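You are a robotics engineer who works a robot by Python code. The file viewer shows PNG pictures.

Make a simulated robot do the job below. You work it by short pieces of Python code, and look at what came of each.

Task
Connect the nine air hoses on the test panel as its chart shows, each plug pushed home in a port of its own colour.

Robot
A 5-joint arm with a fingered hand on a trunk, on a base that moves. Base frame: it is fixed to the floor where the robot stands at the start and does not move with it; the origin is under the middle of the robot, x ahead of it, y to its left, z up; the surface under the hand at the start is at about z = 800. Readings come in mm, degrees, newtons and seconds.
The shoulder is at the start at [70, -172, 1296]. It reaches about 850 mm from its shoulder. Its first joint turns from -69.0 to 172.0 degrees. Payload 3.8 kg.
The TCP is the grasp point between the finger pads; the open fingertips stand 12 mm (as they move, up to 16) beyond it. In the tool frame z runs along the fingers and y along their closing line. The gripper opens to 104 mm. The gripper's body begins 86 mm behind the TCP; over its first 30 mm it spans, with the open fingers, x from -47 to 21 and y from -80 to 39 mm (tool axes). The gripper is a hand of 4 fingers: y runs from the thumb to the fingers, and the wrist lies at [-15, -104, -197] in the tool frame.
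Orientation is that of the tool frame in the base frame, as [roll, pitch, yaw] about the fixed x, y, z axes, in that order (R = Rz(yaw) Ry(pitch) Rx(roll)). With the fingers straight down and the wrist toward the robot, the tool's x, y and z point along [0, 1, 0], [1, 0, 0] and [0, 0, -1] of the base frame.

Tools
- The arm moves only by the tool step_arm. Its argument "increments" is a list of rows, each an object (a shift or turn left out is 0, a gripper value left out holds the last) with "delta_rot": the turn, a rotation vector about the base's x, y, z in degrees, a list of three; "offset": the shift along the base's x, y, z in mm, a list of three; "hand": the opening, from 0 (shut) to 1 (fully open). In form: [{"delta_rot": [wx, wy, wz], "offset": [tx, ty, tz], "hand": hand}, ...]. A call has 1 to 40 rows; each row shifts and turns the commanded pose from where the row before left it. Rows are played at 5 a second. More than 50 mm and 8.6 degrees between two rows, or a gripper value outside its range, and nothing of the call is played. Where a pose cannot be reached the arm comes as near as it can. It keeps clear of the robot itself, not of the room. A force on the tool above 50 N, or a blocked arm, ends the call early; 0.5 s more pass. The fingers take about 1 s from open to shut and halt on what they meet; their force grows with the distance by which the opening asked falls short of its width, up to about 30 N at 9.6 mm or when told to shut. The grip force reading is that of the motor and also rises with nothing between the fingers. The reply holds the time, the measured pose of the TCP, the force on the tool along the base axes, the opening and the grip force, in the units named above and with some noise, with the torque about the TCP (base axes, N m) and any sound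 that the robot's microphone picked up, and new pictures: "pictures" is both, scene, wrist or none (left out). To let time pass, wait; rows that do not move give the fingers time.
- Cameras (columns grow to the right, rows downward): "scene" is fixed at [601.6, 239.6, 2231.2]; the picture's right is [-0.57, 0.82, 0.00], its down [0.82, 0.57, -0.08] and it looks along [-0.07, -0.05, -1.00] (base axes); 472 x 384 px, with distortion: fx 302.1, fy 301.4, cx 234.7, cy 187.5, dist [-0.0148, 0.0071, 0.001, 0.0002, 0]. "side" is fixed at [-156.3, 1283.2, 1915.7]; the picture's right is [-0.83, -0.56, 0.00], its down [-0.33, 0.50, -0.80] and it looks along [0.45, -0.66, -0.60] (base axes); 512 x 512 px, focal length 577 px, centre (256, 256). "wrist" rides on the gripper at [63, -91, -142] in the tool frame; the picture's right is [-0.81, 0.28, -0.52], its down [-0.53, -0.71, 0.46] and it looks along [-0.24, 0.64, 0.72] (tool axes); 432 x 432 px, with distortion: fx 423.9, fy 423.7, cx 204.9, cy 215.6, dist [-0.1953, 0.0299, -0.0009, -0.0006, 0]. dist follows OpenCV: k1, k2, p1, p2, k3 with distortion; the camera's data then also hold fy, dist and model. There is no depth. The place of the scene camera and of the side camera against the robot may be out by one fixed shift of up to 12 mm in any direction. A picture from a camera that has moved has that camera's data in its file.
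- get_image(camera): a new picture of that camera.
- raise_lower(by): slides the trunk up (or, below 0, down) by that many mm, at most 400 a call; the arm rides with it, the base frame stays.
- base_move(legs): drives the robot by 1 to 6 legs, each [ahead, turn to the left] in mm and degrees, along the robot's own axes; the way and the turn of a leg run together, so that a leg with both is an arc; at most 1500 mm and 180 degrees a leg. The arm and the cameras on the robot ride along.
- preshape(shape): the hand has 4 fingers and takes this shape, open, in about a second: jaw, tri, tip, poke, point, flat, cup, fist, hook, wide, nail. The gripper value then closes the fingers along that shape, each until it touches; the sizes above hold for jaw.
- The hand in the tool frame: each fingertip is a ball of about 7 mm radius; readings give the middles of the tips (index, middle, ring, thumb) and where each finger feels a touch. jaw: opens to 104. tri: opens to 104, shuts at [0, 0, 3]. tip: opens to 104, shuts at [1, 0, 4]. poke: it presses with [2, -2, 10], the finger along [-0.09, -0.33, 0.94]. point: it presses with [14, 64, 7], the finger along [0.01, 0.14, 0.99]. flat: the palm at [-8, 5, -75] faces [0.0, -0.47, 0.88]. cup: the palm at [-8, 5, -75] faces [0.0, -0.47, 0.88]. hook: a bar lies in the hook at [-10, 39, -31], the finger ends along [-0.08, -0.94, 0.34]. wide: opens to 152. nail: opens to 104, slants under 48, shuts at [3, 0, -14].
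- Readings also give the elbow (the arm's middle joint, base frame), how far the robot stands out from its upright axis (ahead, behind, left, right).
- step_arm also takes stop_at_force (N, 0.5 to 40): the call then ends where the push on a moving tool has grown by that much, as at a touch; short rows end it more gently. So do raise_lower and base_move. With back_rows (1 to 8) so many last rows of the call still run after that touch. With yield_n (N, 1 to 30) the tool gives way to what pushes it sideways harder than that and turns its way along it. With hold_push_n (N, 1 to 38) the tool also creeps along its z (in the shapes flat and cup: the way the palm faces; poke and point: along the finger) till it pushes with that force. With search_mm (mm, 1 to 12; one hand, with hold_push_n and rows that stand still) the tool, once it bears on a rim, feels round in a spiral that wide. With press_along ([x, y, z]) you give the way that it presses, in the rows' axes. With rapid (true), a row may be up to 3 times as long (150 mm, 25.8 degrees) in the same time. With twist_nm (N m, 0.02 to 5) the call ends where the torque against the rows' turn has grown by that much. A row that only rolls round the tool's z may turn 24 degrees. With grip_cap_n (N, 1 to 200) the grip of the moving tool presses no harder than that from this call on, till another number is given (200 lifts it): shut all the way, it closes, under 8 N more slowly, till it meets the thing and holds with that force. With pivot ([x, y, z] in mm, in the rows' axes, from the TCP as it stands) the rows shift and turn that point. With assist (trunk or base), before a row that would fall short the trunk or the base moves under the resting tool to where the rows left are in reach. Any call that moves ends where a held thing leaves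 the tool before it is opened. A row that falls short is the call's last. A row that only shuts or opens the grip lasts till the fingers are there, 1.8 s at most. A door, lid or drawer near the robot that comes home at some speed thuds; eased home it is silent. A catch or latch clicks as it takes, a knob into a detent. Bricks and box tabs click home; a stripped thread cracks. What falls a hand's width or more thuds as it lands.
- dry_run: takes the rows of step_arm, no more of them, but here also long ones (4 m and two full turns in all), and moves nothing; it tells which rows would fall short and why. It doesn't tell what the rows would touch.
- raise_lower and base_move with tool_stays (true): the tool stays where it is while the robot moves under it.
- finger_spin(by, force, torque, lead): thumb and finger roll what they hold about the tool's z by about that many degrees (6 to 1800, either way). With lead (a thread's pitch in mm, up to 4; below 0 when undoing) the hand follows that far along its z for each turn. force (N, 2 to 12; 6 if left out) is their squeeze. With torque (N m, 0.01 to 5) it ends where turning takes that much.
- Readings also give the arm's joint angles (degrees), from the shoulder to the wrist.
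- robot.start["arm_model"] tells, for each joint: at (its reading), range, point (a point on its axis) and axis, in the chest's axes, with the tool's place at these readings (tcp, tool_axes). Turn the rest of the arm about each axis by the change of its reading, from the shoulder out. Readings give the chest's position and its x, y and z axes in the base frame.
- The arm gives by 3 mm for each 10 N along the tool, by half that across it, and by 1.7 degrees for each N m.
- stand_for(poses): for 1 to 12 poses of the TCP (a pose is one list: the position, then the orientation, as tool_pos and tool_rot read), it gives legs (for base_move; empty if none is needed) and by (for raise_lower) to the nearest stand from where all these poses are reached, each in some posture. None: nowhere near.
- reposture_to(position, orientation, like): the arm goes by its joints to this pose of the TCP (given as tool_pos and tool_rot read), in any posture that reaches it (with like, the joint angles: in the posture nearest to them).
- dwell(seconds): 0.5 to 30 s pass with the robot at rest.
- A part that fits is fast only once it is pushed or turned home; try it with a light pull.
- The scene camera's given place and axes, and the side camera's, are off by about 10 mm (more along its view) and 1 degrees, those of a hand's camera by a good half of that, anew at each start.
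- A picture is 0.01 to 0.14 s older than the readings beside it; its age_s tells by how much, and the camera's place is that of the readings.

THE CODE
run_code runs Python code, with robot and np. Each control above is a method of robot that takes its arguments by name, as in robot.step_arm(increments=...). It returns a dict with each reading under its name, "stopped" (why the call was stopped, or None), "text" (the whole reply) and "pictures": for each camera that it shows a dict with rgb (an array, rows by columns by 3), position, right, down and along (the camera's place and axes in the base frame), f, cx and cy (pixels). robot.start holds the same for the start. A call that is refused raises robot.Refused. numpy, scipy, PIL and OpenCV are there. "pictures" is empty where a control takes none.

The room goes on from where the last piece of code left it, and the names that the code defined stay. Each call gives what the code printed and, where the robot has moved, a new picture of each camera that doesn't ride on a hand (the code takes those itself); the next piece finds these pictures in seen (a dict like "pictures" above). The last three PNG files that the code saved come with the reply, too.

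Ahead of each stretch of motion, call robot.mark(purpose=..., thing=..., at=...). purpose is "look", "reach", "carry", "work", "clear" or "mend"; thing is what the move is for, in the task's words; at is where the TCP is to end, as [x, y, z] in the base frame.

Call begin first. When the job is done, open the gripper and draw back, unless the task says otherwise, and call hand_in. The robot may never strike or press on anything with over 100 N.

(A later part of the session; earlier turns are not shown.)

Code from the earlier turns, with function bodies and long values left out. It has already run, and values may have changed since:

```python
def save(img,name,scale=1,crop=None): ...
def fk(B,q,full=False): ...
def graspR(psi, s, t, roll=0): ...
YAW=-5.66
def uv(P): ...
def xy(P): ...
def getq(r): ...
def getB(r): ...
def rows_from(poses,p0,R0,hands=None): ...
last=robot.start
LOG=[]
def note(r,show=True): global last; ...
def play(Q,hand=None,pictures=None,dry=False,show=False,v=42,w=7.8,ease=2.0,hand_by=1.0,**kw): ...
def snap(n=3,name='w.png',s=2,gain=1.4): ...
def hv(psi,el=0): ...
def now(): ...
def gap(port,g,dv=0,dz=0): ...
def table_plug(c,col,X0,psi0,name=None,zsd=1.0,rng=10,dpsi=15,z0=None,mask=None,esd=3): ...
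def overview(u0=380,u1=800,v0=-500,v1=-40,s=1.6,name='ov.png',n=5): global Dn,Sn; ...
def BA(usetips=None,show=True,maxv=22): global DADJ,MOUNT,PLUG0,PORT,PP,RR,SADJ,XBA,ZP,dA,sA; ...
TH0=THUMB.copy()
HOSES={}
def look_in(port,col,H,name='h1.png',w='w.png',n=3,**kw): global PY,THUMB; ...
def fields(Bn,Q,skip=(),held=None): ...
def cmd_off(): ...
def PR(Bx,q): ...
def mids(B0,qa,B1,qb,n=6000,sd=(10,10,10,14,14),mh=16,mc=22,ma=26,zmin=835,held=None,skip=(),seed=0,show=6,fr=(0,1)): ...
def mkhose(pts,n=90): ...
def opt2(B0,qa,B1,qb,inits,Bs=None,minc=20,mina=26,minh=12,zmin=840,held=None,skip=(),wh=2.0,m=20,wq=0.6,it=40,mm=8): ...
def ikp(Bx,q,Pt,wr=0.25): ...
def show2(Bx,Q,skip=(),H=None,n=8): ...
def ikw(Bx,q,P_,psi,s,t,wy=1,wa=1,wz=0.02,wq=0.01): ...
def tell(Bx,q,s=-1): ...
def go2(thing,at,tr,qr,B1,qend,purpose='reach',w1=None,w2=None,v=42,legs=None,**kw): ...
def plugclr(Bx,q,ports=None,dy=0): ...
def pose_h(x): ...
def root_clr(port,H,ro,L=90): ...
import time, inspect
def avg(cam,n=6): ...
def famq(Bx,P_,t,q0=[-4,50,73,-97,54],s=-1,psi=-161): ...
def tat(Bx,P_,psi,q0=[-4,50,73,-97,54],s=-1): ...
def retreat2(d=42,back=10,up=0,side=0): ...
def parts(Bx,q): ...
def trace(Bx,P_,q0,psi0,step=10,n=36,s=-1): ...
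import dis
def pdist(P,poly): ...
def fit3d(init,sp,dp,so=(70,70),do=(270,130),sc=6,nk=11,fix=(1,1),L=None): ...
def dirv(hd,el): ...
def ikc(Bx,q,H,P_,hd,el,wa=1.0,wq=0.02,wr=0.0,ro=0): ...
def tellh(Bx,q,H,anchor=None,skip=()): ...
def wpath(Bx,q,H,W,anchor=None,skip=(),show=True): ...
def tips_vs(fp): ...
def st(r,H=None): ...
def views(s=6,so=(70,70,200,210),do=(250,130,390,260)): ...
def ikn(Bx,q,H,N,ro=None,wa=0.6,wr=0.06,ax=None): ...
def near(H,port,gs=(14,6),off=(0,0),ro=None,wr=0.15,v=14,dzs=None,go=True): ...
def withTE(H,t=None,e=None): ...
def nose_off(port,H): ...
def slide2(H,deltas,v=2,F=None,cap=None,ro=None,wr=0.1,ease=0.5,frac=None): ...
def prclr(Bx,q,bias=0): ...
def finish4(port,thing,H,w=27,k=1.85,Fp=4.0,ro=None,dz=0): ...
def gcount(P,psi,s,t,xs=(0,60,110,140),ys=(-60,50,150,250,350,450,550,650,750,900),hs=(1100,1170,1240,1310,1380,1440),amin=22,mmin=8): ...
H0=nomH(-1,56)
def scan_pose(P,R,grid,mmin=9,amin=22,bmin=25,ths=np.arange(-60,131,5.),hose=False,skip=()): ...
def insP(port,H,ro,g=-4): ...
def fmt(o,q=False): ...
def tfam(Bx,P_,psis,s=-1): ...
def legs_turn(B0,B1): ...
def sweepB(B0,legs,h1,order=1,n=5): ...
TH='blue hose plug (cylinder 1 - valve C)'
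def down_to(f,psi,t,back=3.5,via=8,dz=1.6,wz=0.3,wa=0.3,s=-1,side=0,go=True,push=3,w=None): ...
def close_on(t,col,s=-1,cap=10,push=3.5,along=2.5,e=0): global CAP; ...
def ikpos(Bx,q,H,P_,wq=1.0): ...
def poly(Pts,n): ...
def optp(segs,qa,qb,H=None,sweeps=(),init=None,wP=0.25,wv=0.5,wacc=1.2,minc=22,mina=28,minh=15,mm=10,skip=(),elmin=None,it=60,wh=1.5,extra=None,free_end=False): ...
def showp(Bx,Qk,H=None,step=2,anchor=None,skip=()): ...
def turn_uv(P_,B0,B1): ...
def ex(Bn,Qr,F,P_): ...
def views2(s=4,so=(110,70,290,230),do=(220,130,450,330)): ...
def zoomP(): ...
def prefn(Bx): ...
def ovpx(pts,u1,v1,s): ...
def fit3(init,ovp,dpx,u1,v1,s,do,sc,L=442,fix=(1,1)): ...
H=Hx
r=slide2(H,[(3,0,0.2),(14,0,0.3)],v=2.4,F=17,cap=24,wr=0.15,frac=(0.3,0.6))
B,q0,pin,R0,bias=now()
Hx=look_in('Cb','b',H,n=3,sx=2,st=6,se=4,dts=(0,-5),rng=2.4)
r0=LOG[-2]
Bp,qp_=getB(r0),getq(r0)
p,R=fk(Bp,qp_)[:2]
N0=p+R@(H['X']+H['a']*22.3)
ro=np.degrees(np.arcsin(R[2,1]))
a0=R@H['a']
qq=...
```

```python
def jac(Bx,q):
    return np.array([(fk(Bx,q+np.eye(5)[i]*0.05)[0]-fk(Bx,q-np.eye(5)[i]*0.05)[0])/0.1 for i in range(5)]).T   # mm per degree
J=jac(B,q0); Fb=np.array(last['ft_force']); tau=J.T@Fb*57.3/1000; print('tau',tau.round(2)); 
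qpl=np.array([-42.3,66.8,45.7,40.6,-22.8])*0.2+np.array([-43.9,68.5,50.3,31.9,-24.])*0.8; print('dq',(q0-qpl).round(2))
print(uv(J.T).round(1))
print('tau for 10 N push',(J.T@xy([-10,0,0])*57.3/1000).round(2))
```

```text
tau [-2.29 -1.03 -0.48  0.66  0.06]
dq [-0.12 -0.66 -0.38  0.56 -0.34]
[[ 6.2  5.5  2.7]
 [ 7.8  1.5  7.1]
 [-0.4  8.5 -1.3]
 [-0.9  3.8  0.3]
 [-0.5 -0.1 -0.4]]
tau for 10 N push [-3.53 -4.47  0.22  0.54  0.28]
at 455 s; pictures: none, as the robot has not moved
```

```python
def nudge(d,F=None,cap=None,n=2):
    kw={}
    if F: kw['stop_at_force']=F
    if cap: kw['grip_cap_n']=cap
    r=note(robot.step_arm(increments=[{'offset':[float(v) for v in xy(d)/n]}]*n,**kw),False); print('F uv',uv(r['ft_force']).round(1),'tcp',uv(r['tool_pos']).round(1),'heard',r.get('heard'),r['stopped'],getq(r)); st(r,H); return r
r=nudge([0,0,4.5]); Hx=look_in('Cb','b',Hx,n=2,sx=2,st=6,se=4,dts=(0,5),rng=2.4)
```

```text
F uv [-14.3   2.7   4. ] tcp [ 724.5 -126.2  872.2] heard None None [-43.9  67.8  48.8  34.8 -23.7]
t 455.6 F [-14.0, 4.1, 4.0] w 8.1 gf 24.2 tips [1.1, 11.6, 4.4] [3.1, -9.7, 2.6] touch [[1.4, 7.3, 3.3], None, None, [3.1, -5.9, 3.2]] z 869.3 [-0.   2.6]
in hand [ 3.4   0.51  4.12 51.13 -8.56] sd [0.33 0.51 0.83 0.5  1.2 ] 66 71 0.26
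rings {'Cy': ([0.2, -1.2], 11.68, 48)}
plug centre from the tips middle: along -0.3, outward 1.4; tips apart 21.5 w 8.1 gf 24.2 [[1.4, 7.3, 3.3], None, None, [3.1, -5.9, 3.2]]
   e from the tips -7.1
nose-port uv [ 2.6 -1.  -1.2] axis off deg [3.1 5.9]
at 456 s; pictures: scene, side, w.png, h1.png
```

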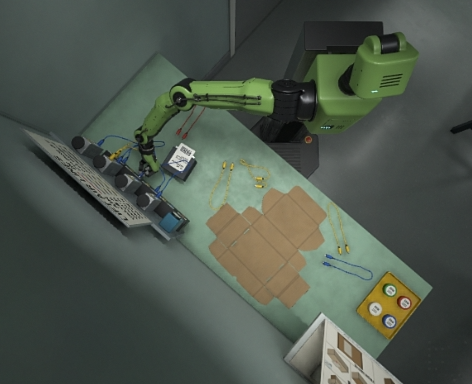

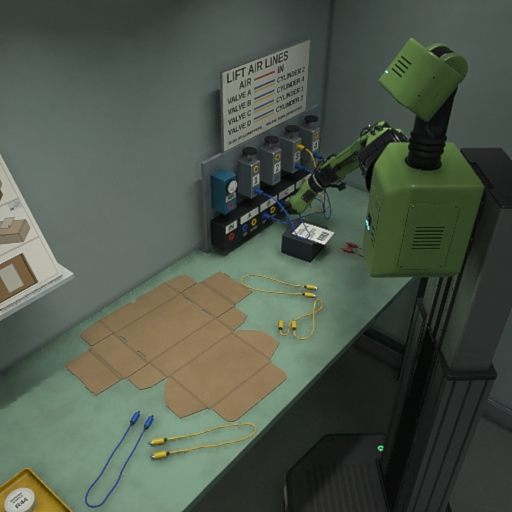

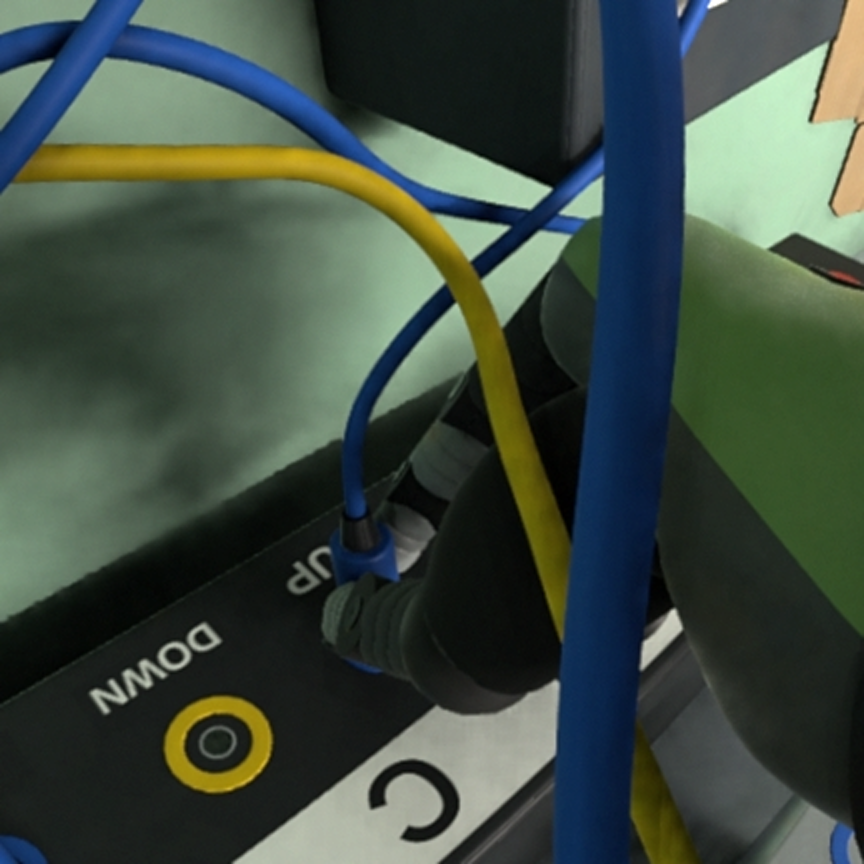

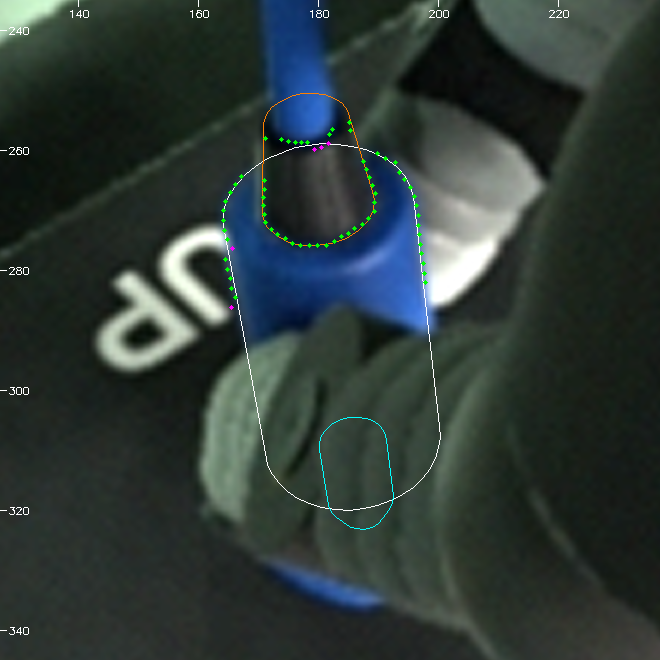

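```python
r=nudge([-0.5,2.0,5.0]); Hx=look_in('Cb','b',Hx,n=2,sx=2,st=6,se=4,dts=(0,5),rng=2.4)
```

```text
F uv [-13.    1.8   3.1] tcp [ 724.5 -126.1  872.4] heard None None [-44.   67.9  48.9  34.8 -23.5]
t 455.9 F [-12.8, 3.1, 3.1] w 8.1 gf 24.0 tips [1.0, 12.1, 4.6] [3.1, -9.7, 2.6] touch [[2.5, 7.6, 4.1], None, None, [3.5, -5.9, 3.4]] z 869.5 [0.9 2.8]
in hand [ 3.53  0.52  4.18 50.82 -8.62] sd [0.33 0.5  0.83 0.45 1.06] 68 70 0.23
rings {'Cy': ([-0.0, -0.8], 11.68, 48)}
plug centre from the tips middle: along -0.4, outward 1.5; tips apart 22.0 w 8.1 gf 24.0 [[2.5, 7.6, 4.1], None, None, [3.5, -5.9, 3.4]]
   e from the tips -7.5
nose-port uv [ 2.6 -0.9 -1. ] axis off deg [3.2 6.1]
at 456 s; pictures: scene, side, w.png, h1.png
```

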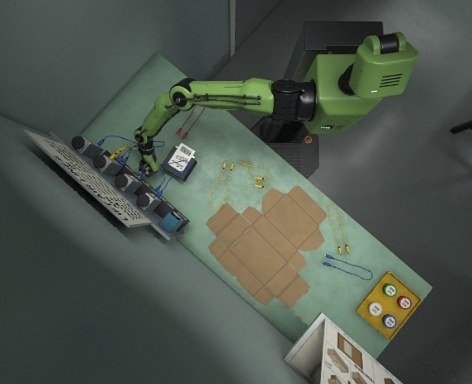

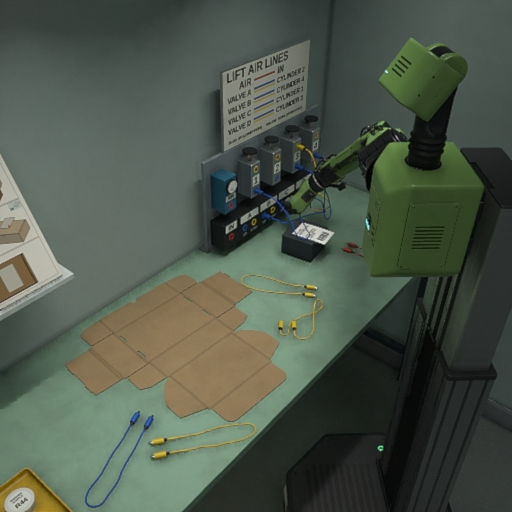

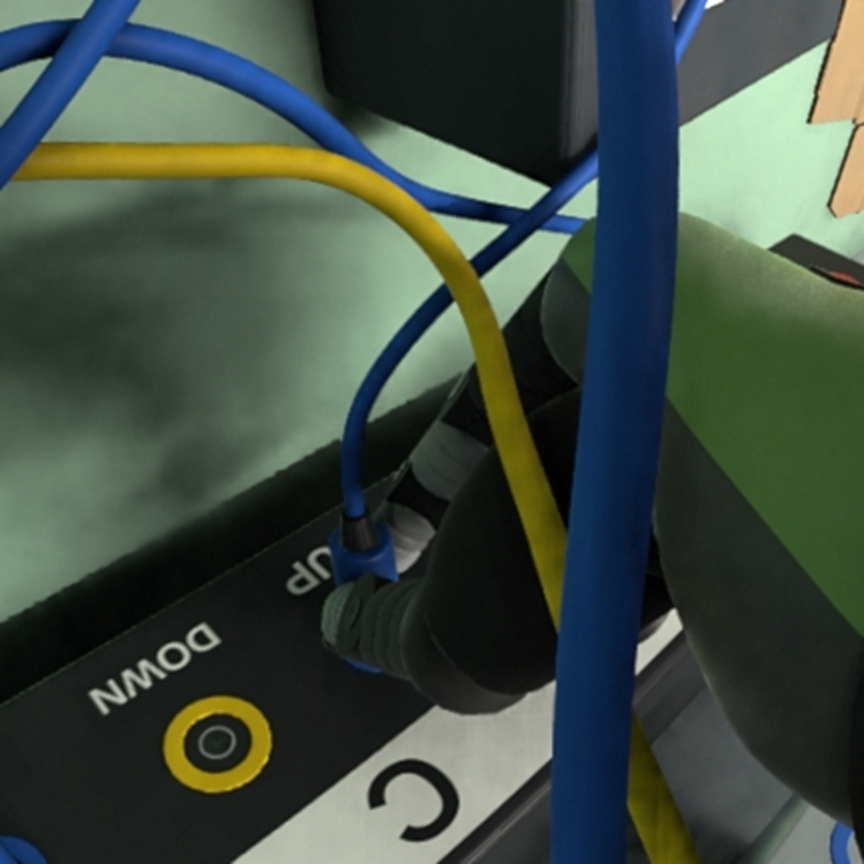

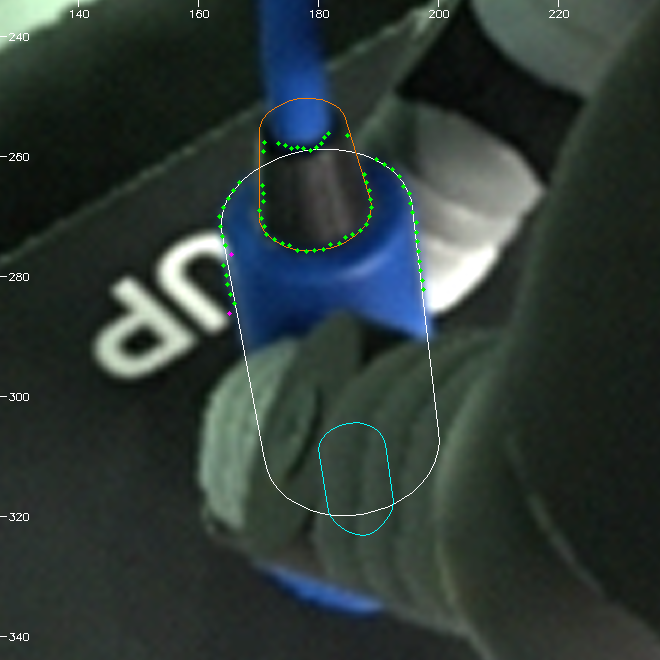

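```python
print(last['text'][-700:]); print(cmd_off())
print(robot.dry_run(increments=[{}])['text'])
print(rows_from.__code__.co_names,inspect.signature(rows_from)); dis.dis(rows_from)
```

```text
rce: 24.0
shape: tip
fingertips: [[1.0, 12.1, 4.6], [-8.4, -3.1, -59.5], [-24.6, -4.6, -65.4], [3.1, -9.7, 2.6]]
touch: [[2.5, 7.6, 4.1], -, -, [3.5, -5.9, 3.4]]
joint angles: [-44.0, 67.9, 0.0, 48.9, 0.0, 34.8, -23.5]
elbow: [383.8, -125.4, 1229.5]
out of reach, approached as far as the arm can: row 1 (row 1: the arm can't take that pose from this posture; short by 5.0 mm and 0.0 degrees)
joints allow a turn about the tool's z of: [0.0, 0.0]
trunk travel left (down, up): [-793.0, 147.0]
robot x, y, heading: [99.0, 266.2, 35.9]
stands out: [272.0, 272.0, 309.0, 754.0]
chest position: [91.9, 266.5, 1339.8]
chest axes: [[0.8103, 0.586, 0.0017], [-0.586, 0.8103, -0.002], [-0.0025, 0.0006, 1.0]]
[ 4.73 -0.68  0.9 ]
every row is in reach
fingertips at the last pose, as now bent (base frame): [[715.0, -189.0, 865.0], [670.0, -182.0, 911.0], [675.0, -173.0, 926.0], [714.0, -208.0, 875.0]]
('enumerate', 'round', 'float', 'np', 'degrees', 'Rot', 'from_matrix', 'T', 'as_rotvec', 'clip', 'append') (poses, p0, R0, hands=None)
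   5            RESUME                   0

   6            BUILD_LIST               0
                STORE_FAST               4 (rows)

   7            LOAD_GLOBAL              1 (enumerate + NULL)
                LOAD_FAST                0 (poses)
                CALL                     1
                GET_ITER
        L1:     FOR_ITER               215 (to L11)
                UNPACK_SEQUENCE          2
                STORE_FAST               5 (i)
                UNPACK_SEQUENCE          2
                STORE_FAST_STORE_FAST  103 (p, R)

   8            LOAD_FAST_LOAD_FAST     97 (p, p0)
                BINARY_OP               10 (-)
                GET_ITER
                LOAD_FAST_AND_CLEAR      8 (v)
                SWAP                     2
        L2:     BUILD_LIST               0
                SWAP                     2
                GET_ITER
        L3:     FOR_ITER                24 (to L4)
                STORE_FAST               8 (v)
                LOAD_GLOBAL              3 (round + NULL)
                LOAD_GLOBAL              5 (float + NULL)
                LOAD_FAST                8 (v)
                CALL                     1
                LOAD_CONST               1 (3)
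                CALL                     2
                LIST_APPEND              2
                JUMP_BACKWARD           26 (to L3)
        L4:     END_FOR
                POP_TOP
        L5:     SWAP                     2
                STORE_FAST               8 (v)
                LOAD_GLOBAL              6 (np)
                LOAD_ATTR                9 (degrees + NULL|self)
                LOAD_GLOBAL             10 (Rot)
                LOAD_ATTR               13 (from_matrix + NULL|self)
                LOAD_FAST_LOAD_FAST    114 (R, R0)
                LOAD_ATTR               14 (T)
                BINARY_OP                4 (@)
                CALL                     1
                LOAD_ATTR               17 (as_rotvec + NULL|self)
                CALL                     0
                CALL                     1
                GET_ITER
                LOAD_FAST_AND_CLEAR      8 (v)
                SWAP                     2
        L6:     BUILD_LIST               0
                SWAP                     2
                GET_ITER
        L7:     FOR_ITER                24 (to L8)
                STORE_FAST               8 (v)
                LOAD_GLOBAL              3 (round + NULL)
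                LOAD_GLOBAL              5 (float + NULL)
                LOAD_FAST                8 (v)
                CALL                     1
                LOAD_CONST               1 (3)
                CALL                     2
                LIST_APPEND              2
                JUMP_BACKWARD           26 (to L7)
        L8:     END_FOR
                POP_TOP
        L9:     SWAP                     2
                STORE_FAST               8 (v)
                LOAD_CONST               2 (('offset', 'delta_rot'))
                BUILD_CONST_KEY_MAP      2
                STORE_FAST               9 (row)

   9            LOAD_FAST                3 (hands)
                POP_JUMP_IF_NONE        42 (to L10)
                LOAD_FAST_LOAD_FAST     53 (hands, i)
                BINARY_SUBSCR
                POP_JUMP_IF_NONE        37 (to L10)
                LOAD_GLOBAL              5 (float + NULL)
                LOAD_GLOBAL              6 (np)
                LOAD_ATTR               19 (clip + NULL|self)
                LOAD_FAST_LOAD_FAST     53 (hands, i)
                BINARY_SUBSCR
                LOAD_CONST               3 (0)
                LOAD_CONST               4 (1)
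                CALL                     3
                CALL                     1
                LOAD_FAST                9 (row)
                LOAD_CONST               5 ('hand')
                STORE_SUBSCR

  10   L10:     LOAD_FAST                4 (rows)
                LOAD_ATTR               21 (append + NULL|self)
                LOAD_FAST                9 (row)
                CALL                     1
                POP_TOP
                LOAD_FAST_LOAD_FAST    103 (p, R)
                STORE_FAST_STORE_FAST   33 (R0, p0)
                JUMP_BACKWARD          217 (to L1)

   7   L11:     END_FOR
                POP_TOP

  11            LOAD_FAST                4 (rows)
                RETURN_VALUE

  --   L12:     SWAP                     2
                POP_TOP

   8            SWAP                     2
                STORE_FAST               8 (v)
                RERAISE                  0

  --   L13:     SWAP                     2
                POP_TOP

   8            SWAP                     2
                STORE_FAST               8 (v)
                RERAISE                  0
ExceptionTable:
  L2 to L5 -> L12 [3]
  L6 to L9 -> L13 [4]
at 456 s; pictures: scene, side
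```

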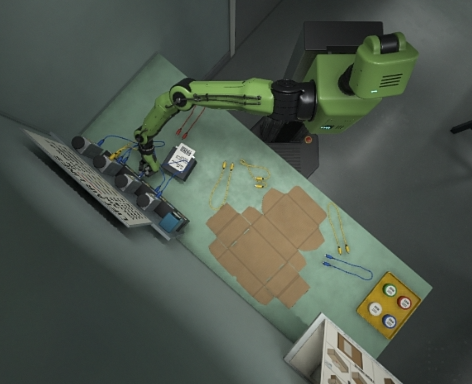

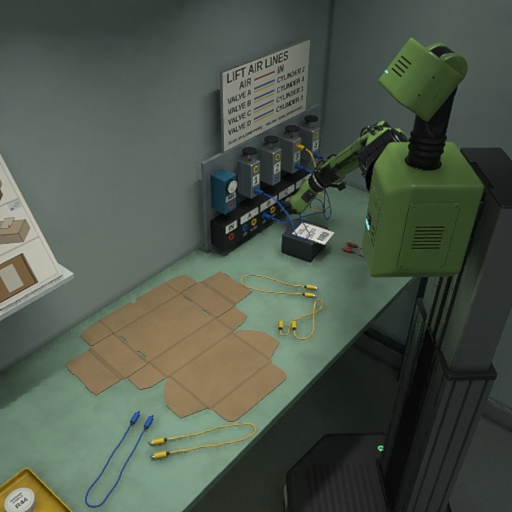

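```python
H=Hx
r=slide2(H,[(-1,1.5,4.0)],v=2.4,F=10,wr=0.1,frac=(0,)); print(r['text'].count('out of reach'))
Hx=look_in('Cb','b',Hx,n=2,sx=2,st=6,se=4,dts=(0,5),rng=2.4)
```

```text
t 456.8 tcp uv [ 724.1 -125.3  876. ] B [  94.4  267.1   35.9 1340.3] q [-43.4  67.8  46.8  38.9 -22.4] F uv [-9.7  0.7 -1.7] w 8.0 gf 23.6 bias [ 0.5 -0.8  0.7] [ 0. -0.  0.] stopped None
   heard None
t 456.8 F [-9.6, 1.7, -1.7] w 8.0 gf 23.6 tips [1.0, 12.1, 4.6] [3.1, -9.7, 2.6] touch [[2.4, 7.6, 3.9], None, None, [3.0, -5.7, 2.9]] z 873.5 [0.4 2.9]
0
in hand [ 4.2   0.52  4.45 58.02 -6.86] sd [0.35 0.5  0.85 0.6  1.11] 70 70 0.29
rings {'Cy': ([0.3, -0.2], 11.67, 48)}
plug centre from the tips middle: along -0.3, outward 2.3; tips apart 22.0 w 8.0 gf 23.6 [[2.4, 7.6, 3.9], None, None, [3.0, -5.7, 2.9]]
   e from the tips -7.3
nose-port uv [ 2.9 -0.5 -0.3] axis off deg [ 1.7 -1.2]
at 457 s; pictures: scene, side, w.png, h1.png
```

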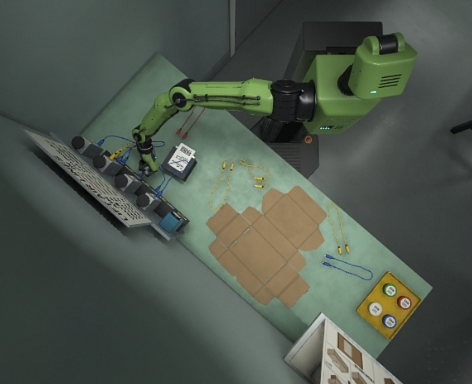

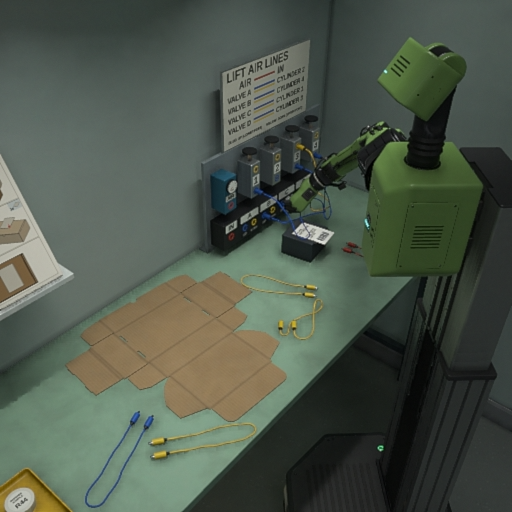

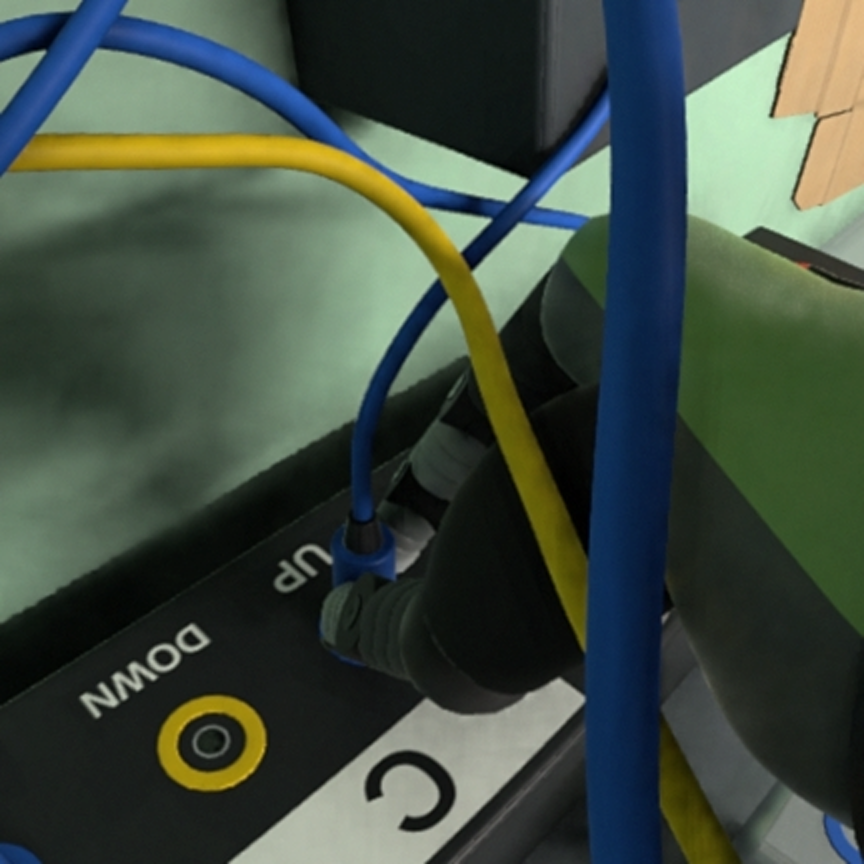

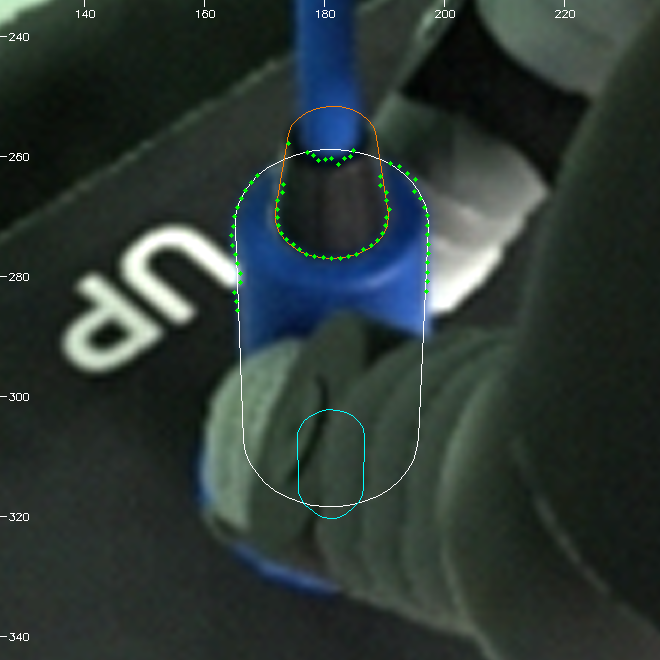

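```python
H=Hx
r=slide2(H,[(10,0.3,1.8)],v=2.6,F=12,wr=0.1,frac=(0.5,)); print(r['text'].count('out of reach'))
print(nose_off('Cb',H)); c=snap(2,gain=1.6)
```

```text
STOPPED stopped in row 4: the force on the tool changed by as much as was asked; the commanded pose now lies on the row's line, as far along as the tool got
t 458.5 tcp uv [ 731.  -123.6  877.7] B [  93.   267.8   35.9 1339.8] q [-43.8  68.5  48.8  34.8 -22.9] F uv [-9.5  0.4  5.8] w 8.2 gf 24.2 bias [ 2.1 -0.5  2.8] [ 0.1 -0.2  0. ] stopped stopped in row 4: the force on the tool changed by as much as was asked; the commanded pose now lies on the row's line, as far along as the tool got
   heard snap
t 458.5 F [-9.4, 1.3, 5.8] w 8.2 gf 24.2 tips [1.0, 12.1, 4.6] [4.8, -9.3, 2.0] touch [[2.8, 8.2, 3.8], None, None, [4.1, -3.7, 3.1]] z 874.6 [0.5 4.2]
0
[10.29  0.55  1.  ]
at 459 s; pictures: scene, side, w.png
```

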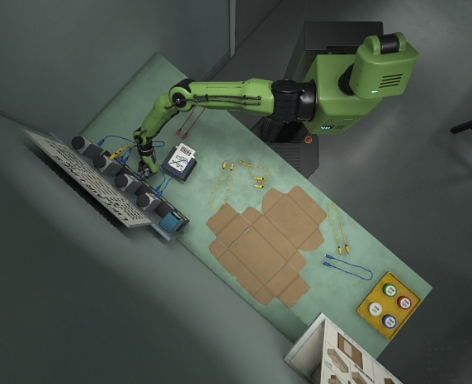

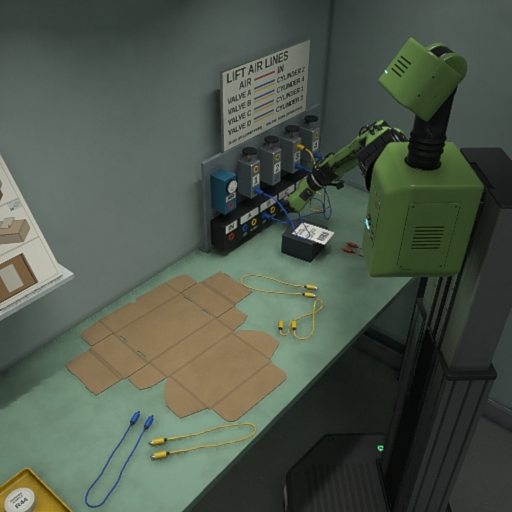

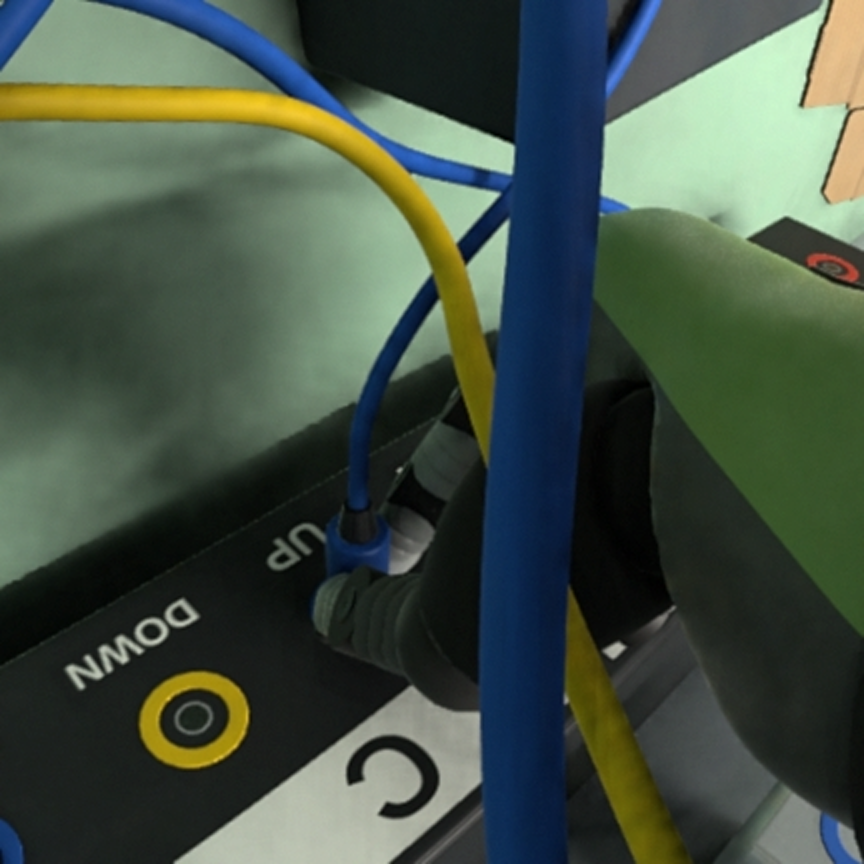

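```python
finish4('Cb',TH,H,Fp=4.2,w=25); views(6,(80,90,220,210),(240,130,380,260))
```

```text
t 459.4 tcp uv [ 729.5 -125.2  877.8] B [  96.8  265.1   35.9 1339.9] q [-43.5  68.3  46.6  39.3 -22.1] F uv [ 5.2  0.5 -0.4] w 7.6 gf 24.4 bias [ 0.3  0.5 -0.7] [0.  0.1 0.1] stopped None
   heard None
t 459.4 F [5.2, 0.0, -0.4] w 7.6 gf 24.4 tips [1.0, 12.1, 4.6] [4.0, -8.6, 2.2] touch [[2.9, 8.4, 3.8], None, None, [4.7, -5.2, 3.1]] z 875.8 [1.1 3.6]
pull 5.2
Cb depth, dv, dz, angles (array([ 9.3, -0. ,  0.4,  0.2, -1.8]), array([0.6, 0.3, 0.3, 0.5, 0.5]), 83, 85)
at 462 s; pictures: scene, side, h1.png, sd.png, sc.png
```

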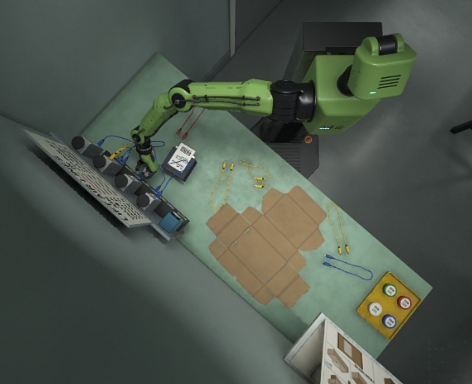

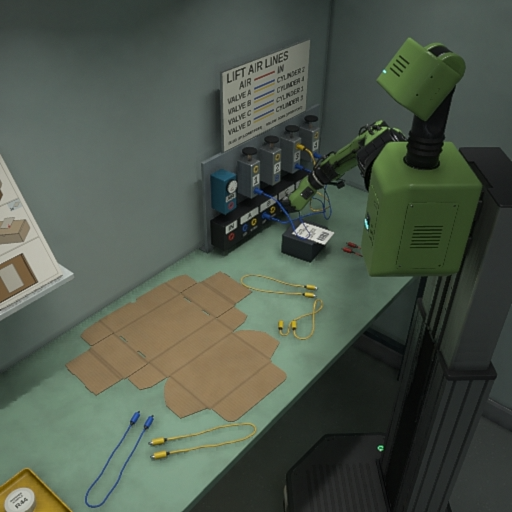

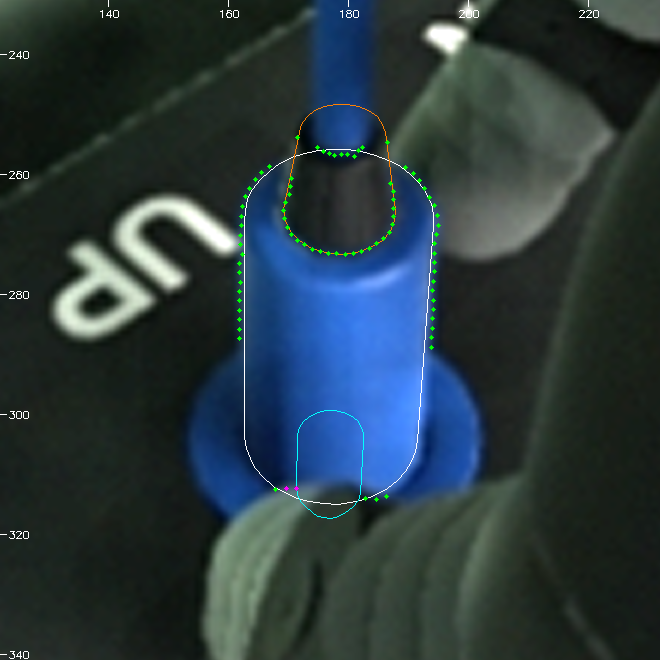

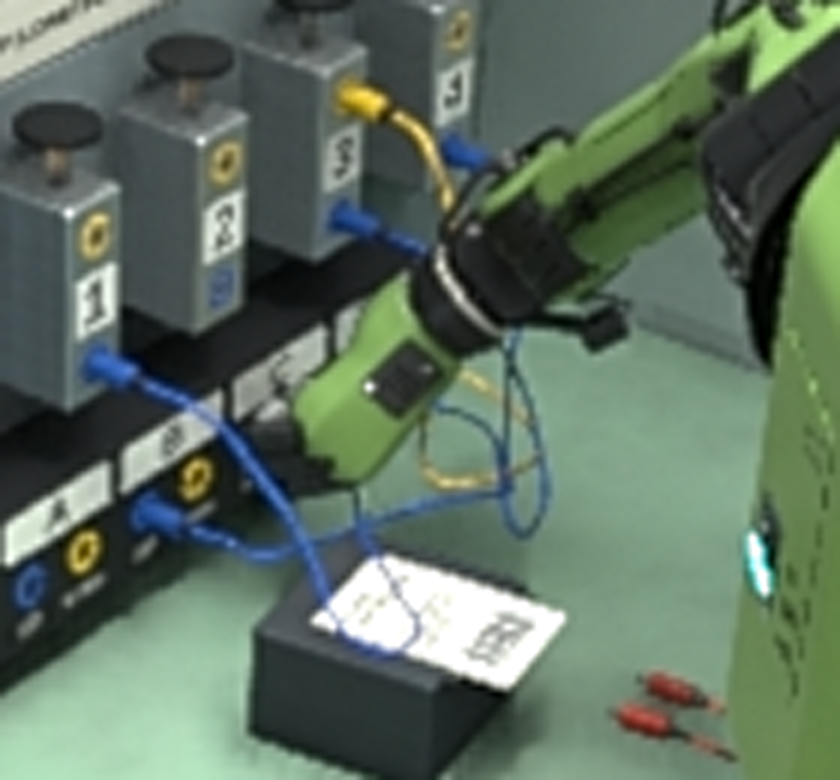

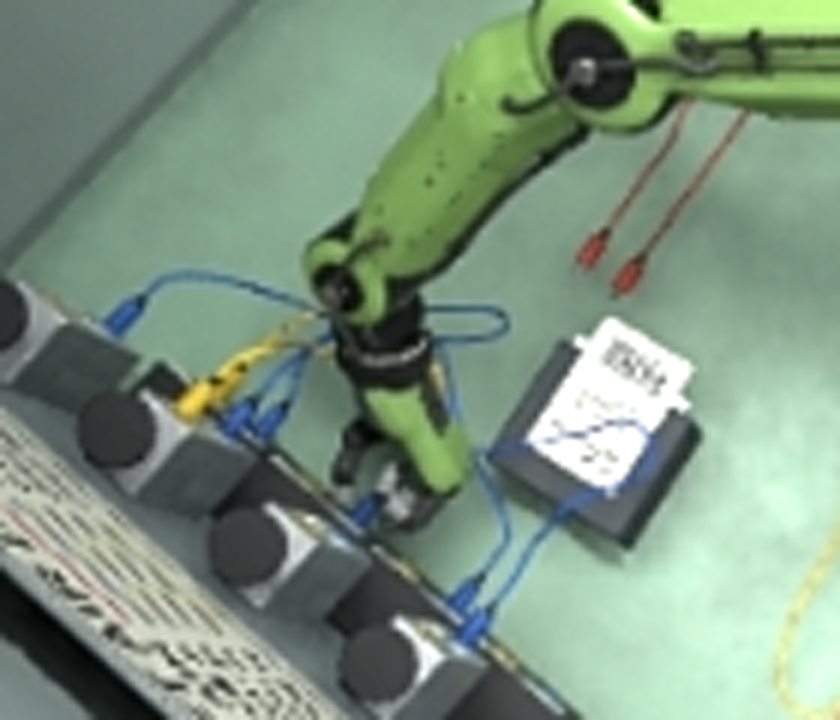

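```python
overview(380,680,40,280,3.0)
B,q0,pin,R0,bias=now(); grid=[[B[0],B[1],h] for h in (1340,1380,1420,1450,1480)]
for psi in (190,200,210): print(psi,fmt(scan_pose(xy([449,120,ZP]),graspR(psi,-1,55),grid,mmin=7),True))
for ro in (-20,-60,-75,-90,-105): print('1y',ro,root_clr('1y',H0,ro),fmt(scan_pose(*insP('1y',H0,ro),grid),True))
```

```text
190 (44,1450 [8, 22, 35, -104, 88] m11 b85)
200 (50,1450 [-1, 23, 46, -105, 87] m10 b74) (53,1480 [6, 22, 25, -92, 88] m23 b67)
210 (56,1450 [-10, 23, 55, -104, 87] m11 b62) (58,1480 [-5, 22, 39, -94, 88] m21 b57)
1y -20 {} 
1y -60 {} (-6,1340 [29, 5, 100, -87, -135] m28 b205) (-6,1380 [26, 5, 97, -81, -135] m28 b206) (-5,1420 [23, 6, 93, -74, -134] m29 b205) (-5,1450 [21, 6, 89, -69, -133] m29 b203) (-4,1480 [19, 6, 85, -63, -132] m29 b202)
1y -75 {} (11,1340 [16, 29, 110, -90, -122] m25 b163) (14,1380 [10, 32, 107, -83, -116] m32 b157) (17,1420 [4, 35, 104, -77, -110] m38 b149) (20,1450 [-2, 38, 101, -72, -103] m43 b141) (25,1480 [-8, 42, 98, -66, -95] m46 b130)
1y -90 {} (25,1340 [-3, 51, 114, -92, -104] m23 b129) (28,1380 [-11, 54, 111, -86, -94] m29 b121) (33,1420 [-21, 58, 106, -81, -83] m34 b110) (38,1450 [-28, 60, 102, -76, -73] m38 b99) (43,1480 [-37, 62, 98, -72, -62] m29 b87)
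1y -105 {} (34,1340 [-22, 66, 113, -96, -88] m19 b107) (38,1380 [-30, 67, 109, -92, -79] m23 b97) (44,1420 [-39, 67, 103, -87, -68] m27 b85) (49,1450 [-45, 65, 98, -83, -61] m21 b74) (56,1480 [-50, 62, 92, -78, -54] m16 b62)
at 462 s; pictures: ov.png
```

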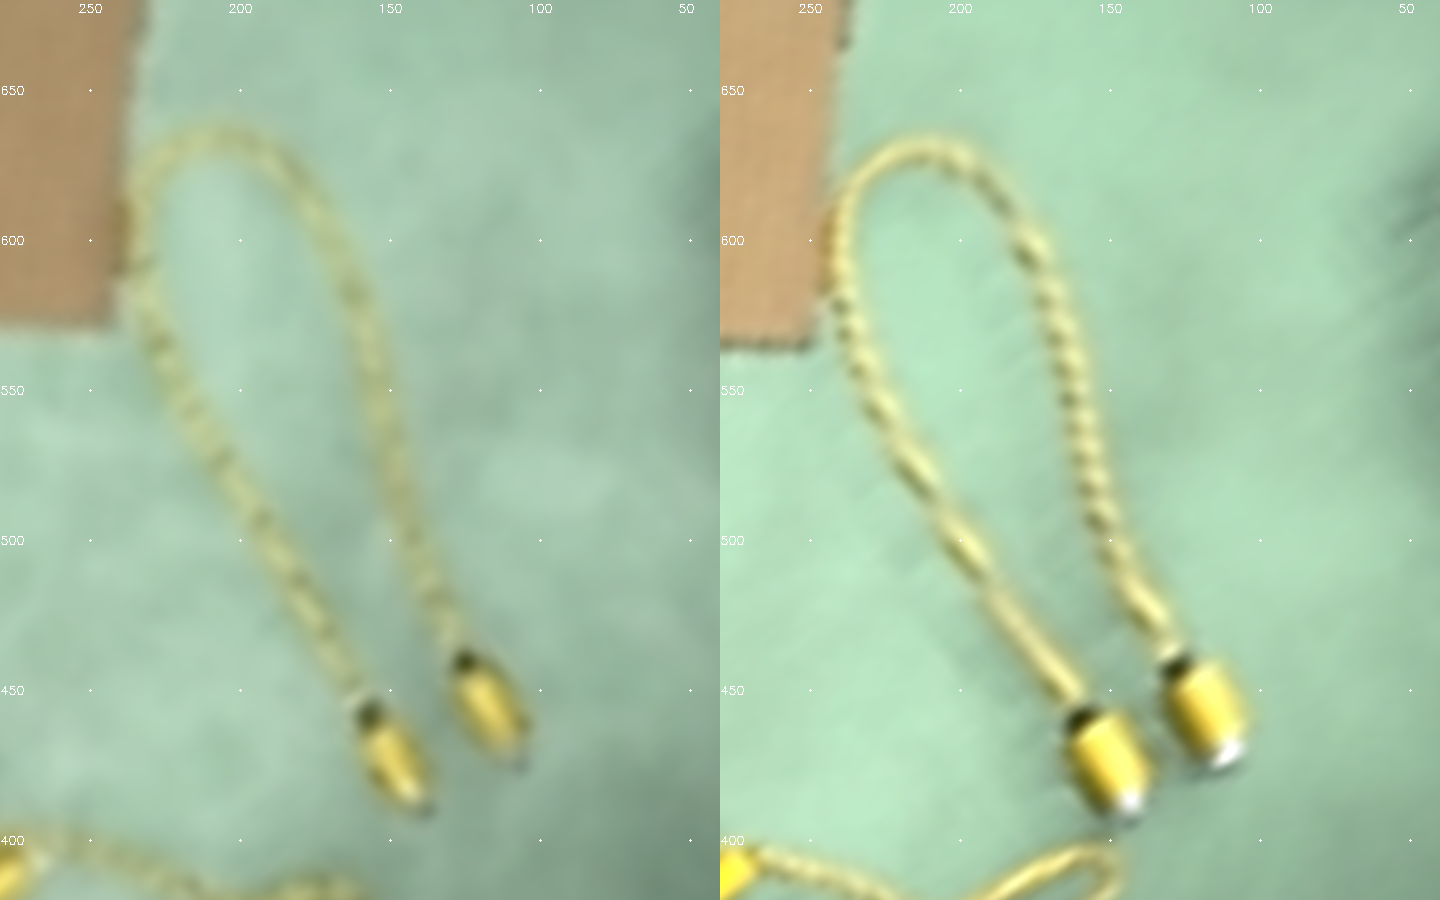

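```python
HOSES['b3']=mkhose([[717,21,987],[670,22,978],[615,26,945],[565,32,910],[540,15,890],[565,-25,882],[630,-85,880],[685,-122,872],[717,-126,870]],110)
o=scan_pose(xy([448,118,ZP]),graspR(197,-1,55),[[B[0],B[1],1470]],mmin=7); B1=o[0][0]; qg=o[0][1]; print(fmt(o,True))
print(tellh(B1,ikn(B1,np.array([-42,63,98,-76,-60.]),H0,gap('1y',-9),-85,wr=0.001),H0))
def prefn(Bx): return ikw(Bx,qg,np.array([448,118,ZP])-uv(hv(200))*14+[0,0,24],197,-1,55,0.3,0.1,0.3,0.1)
qp=prefn(B1); print(tell(B1,qp))
qr=[q0]; p0,R0=PR(B,q0)
for d in ([-9,1,12],[-26,4,32],[-52,18,62],[-85,50,95]):
    qr.append(ikp(B,qr[-1],pin+xy(d))); print(tell(B,qr[-1]),plugclr(B,qr[-1],['Cb']),parts(B,qr[-1])['cam'])
print(parts(B,q0)['cam']); qr=qr[1:]
```

```text
(50,1470 [6, 22, 30, -97, 88] m18 b73)
[ 730.   21. 1063.] hd -0 el -0 roll -80 q [-44.  64.  96. -78. -58.] [-9, 124, 34] {'cyl1_hand': 28}
[461. 124. 831.] q [   7.   24.   31. -103.   84.] hd/t/roll [-163.5   58.6    0.2] {'table_hand': 33} [23, 98, 81]
[ 723. -124.  889.] q [-46.  70.  45.  46. -20.] hd/t/roll [  9.3  50.4 -24.9] {'manifold_hand': 33, 'printer_hand': 27, 'cyl2_hand': 46, 'cyl3_hand': 54} [8, 102, -10] {'Cb': 8.7, 'face': 9.2} [ 592. -225.  968.]
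[ 706. -121.  909.] q [-48.  72.  41.  59. -18.] hd/t/roll [ 15.7  48.1 -19.6] {'manifold_hand': 48, 'printer_hand': 44, 'cyl2_hand': 52, 'cyl3_hand': 54} [23, 99, -3] {'face': 24.0} [ 591. -239.  987.]
[ 680. -107.  939.] q [-50.  74.  36.  75. -17.] hd/t/roll [ 23.8  46.9 -11.4] {} [49, 98, 2] {'face': 47.3} [ 589. -249. 1010.]
[647. -75. 972.] q [-52.  76.  35.  91. -16.] hd/t/roll [33.4 47.5 -0.6] {} [76, 94, 32] {'face': 77.5} [ 587. -239. 1025.]
[ 591. -214.  953.]
at 462 s; pictures: none, as the robot has not moved
```

```python
qr=qr[:3]
ms=mids(B,qr[-1],B1,qp,n=10000,sd=(14,12,16,18,16),mh=22,mc=30,zmin=900)
tr=opt2(B,qr[-1],B1,qp,[[m_] for m_ in ms[:3]],minc=30,minh=25,zmin=880,it=80); show2(B,tr['Q1']); show2(B1,tr['Q2'])
```

```text
29 free
[-46.  72.  39.  95.  -6.] [625. -26. 966.] [ 681.  117. 1095.] 884
[-45.  68.  30. 103.   5.] [595. -68. 967.] [ 662.   69. 1097.] 886
[-57.  75.  47.  91. -17.] [591. -23. 948.] [ 648.  112. 1078.] 892
[-48.  57.  38. 103. -34.] [529. -37. 927.] [ 590.   83. 1056.] 915
[-55.  79.  46.  96. -12.] [612.  -5. 978.] [ 663.  134. 1108.] 941
[-56.  78.  40. 102. -18.] [602. -37. 990.] [ 661.  100. 1120.] 942
cost 3897 order 1 mid q [-50.  64.  45.  87. -33.] sweep hand 29 arm 68 hoses 21
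hand [49. 50. 45. 41. 38. 35. 32. 29.] min 29 arm min 98 hoses [ 2.  8. 15. 23. 29. 25. 24. 21.] min 2 margin 15
    [[680, -107, 939], [667, -95, 935], [654, -84, 931], [641, -73, 927], [628, -61, 923], [616, -49, 920], [603, -38, 917], [589, -26, 914]]
hand [63. 90. 85. 69. 59. 56. 39. 23.] min 23 arm min 68 hoses [83. 63. 56. 60. 61. 60. 67. 81.] min 56 margin 8
    [[646, 108, 1044], [626, 118, 988], [603, 127, 923], [586, 125, 886], [564, 111, 877], [530, 104, 870], [497, 118, 851], [461, 124, 831]]
at 462 s; pictures: none, as the robot has not moved
```

```python
tr=opt2(B,qr[-1],B1,qp,[[m_] for m_ in ms[:3]],minc=30,minh=38,zmin=950,it=80); show2(B,tr['Q1']); show2(B1,tr['Q2'])
F=fields(np.tile(B1,(100,1)),tr['Q2']); assert F[0].min()>18
TH='yellow hose plug (cylinder 1 - valve C)'
go2(TH,xy([448,118,ZP]),tr,qr,B1,prefn,w2=25)
c=snap(5,gain=1.6)
f=table_plug(c,'y',xy([445,116,ZP]),202,'h1.png',mask=TH0+[-6,22],esd=1,rng=10,dpsi=10)
S=avg('side',4); save(np.clip(S['rgb']*1.5,0,255).astype(np.uint8),'sd.png',6,(230,130,380,280))
```

```text
cost 3877 order 1 mid q [-57.  74.  52.  80. -14.] sweep hand 29 arm 50 hoses 20
hand [49. 56. 63. 62. 57. 50. 41. 29.] min 29 arm min 98 hoses [ 2. 11. 19. 28. 34. 27. 21. 20.] min 2 margin 9
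    [[680, -107, 939], [669, -95, 947], [658, -83, 950], [646, -71, 948], [634, -58, 943], [622, -46, 935], [610, -34, 926], [596, -21, 915]]
hand [55. 81. 92. 76. 67. 59. 40. 23.] min 23 arm min 50 hoses [85. 70. 69. 73. 74. 58. 68. 81.] min 58 margin 8
    [[652, 115, 1045], [637, 131, 980], [617, 139, 919], [595, 135, 889], [565, 121, 880], [530, 113, 871], [497, 121, 850], [461, 124, 831]]
  path clr hand -0 arm 98 plugs/hoses -7 margin 9 [[731, -125, 877], [711, -122, 902], [683, -108, 935], [630, -54, 940], [596, -21, 915]]
  path clr hand 19 arm 48 plugs/hoses 60 margin 8 [[651, 113, 1044], [621, 137, 928], [579, 126, 880], [517, 113, 863], [461, 124, 831]]
t 474.7 tcp uv [461.6 126.3 833.7] B [  96.8  264.4   50.  1468.8] q [   7.3   23.6   31.8 -103.4   84.3] F uv [-0.1 -0.1  0.2] w 24.2 gf 0.0 bias [-0.5  1.2  0.8] [ 0.1 -0.   0.1] stopped None
on bench [445.26 120.12 808.11] [202.78  -0.14] sd [1.65 1.6  0.6  0.36 0.26] 125 125 0.31
at 475 s; pictures: scene, side, w.png, h1.png, sd.png
```

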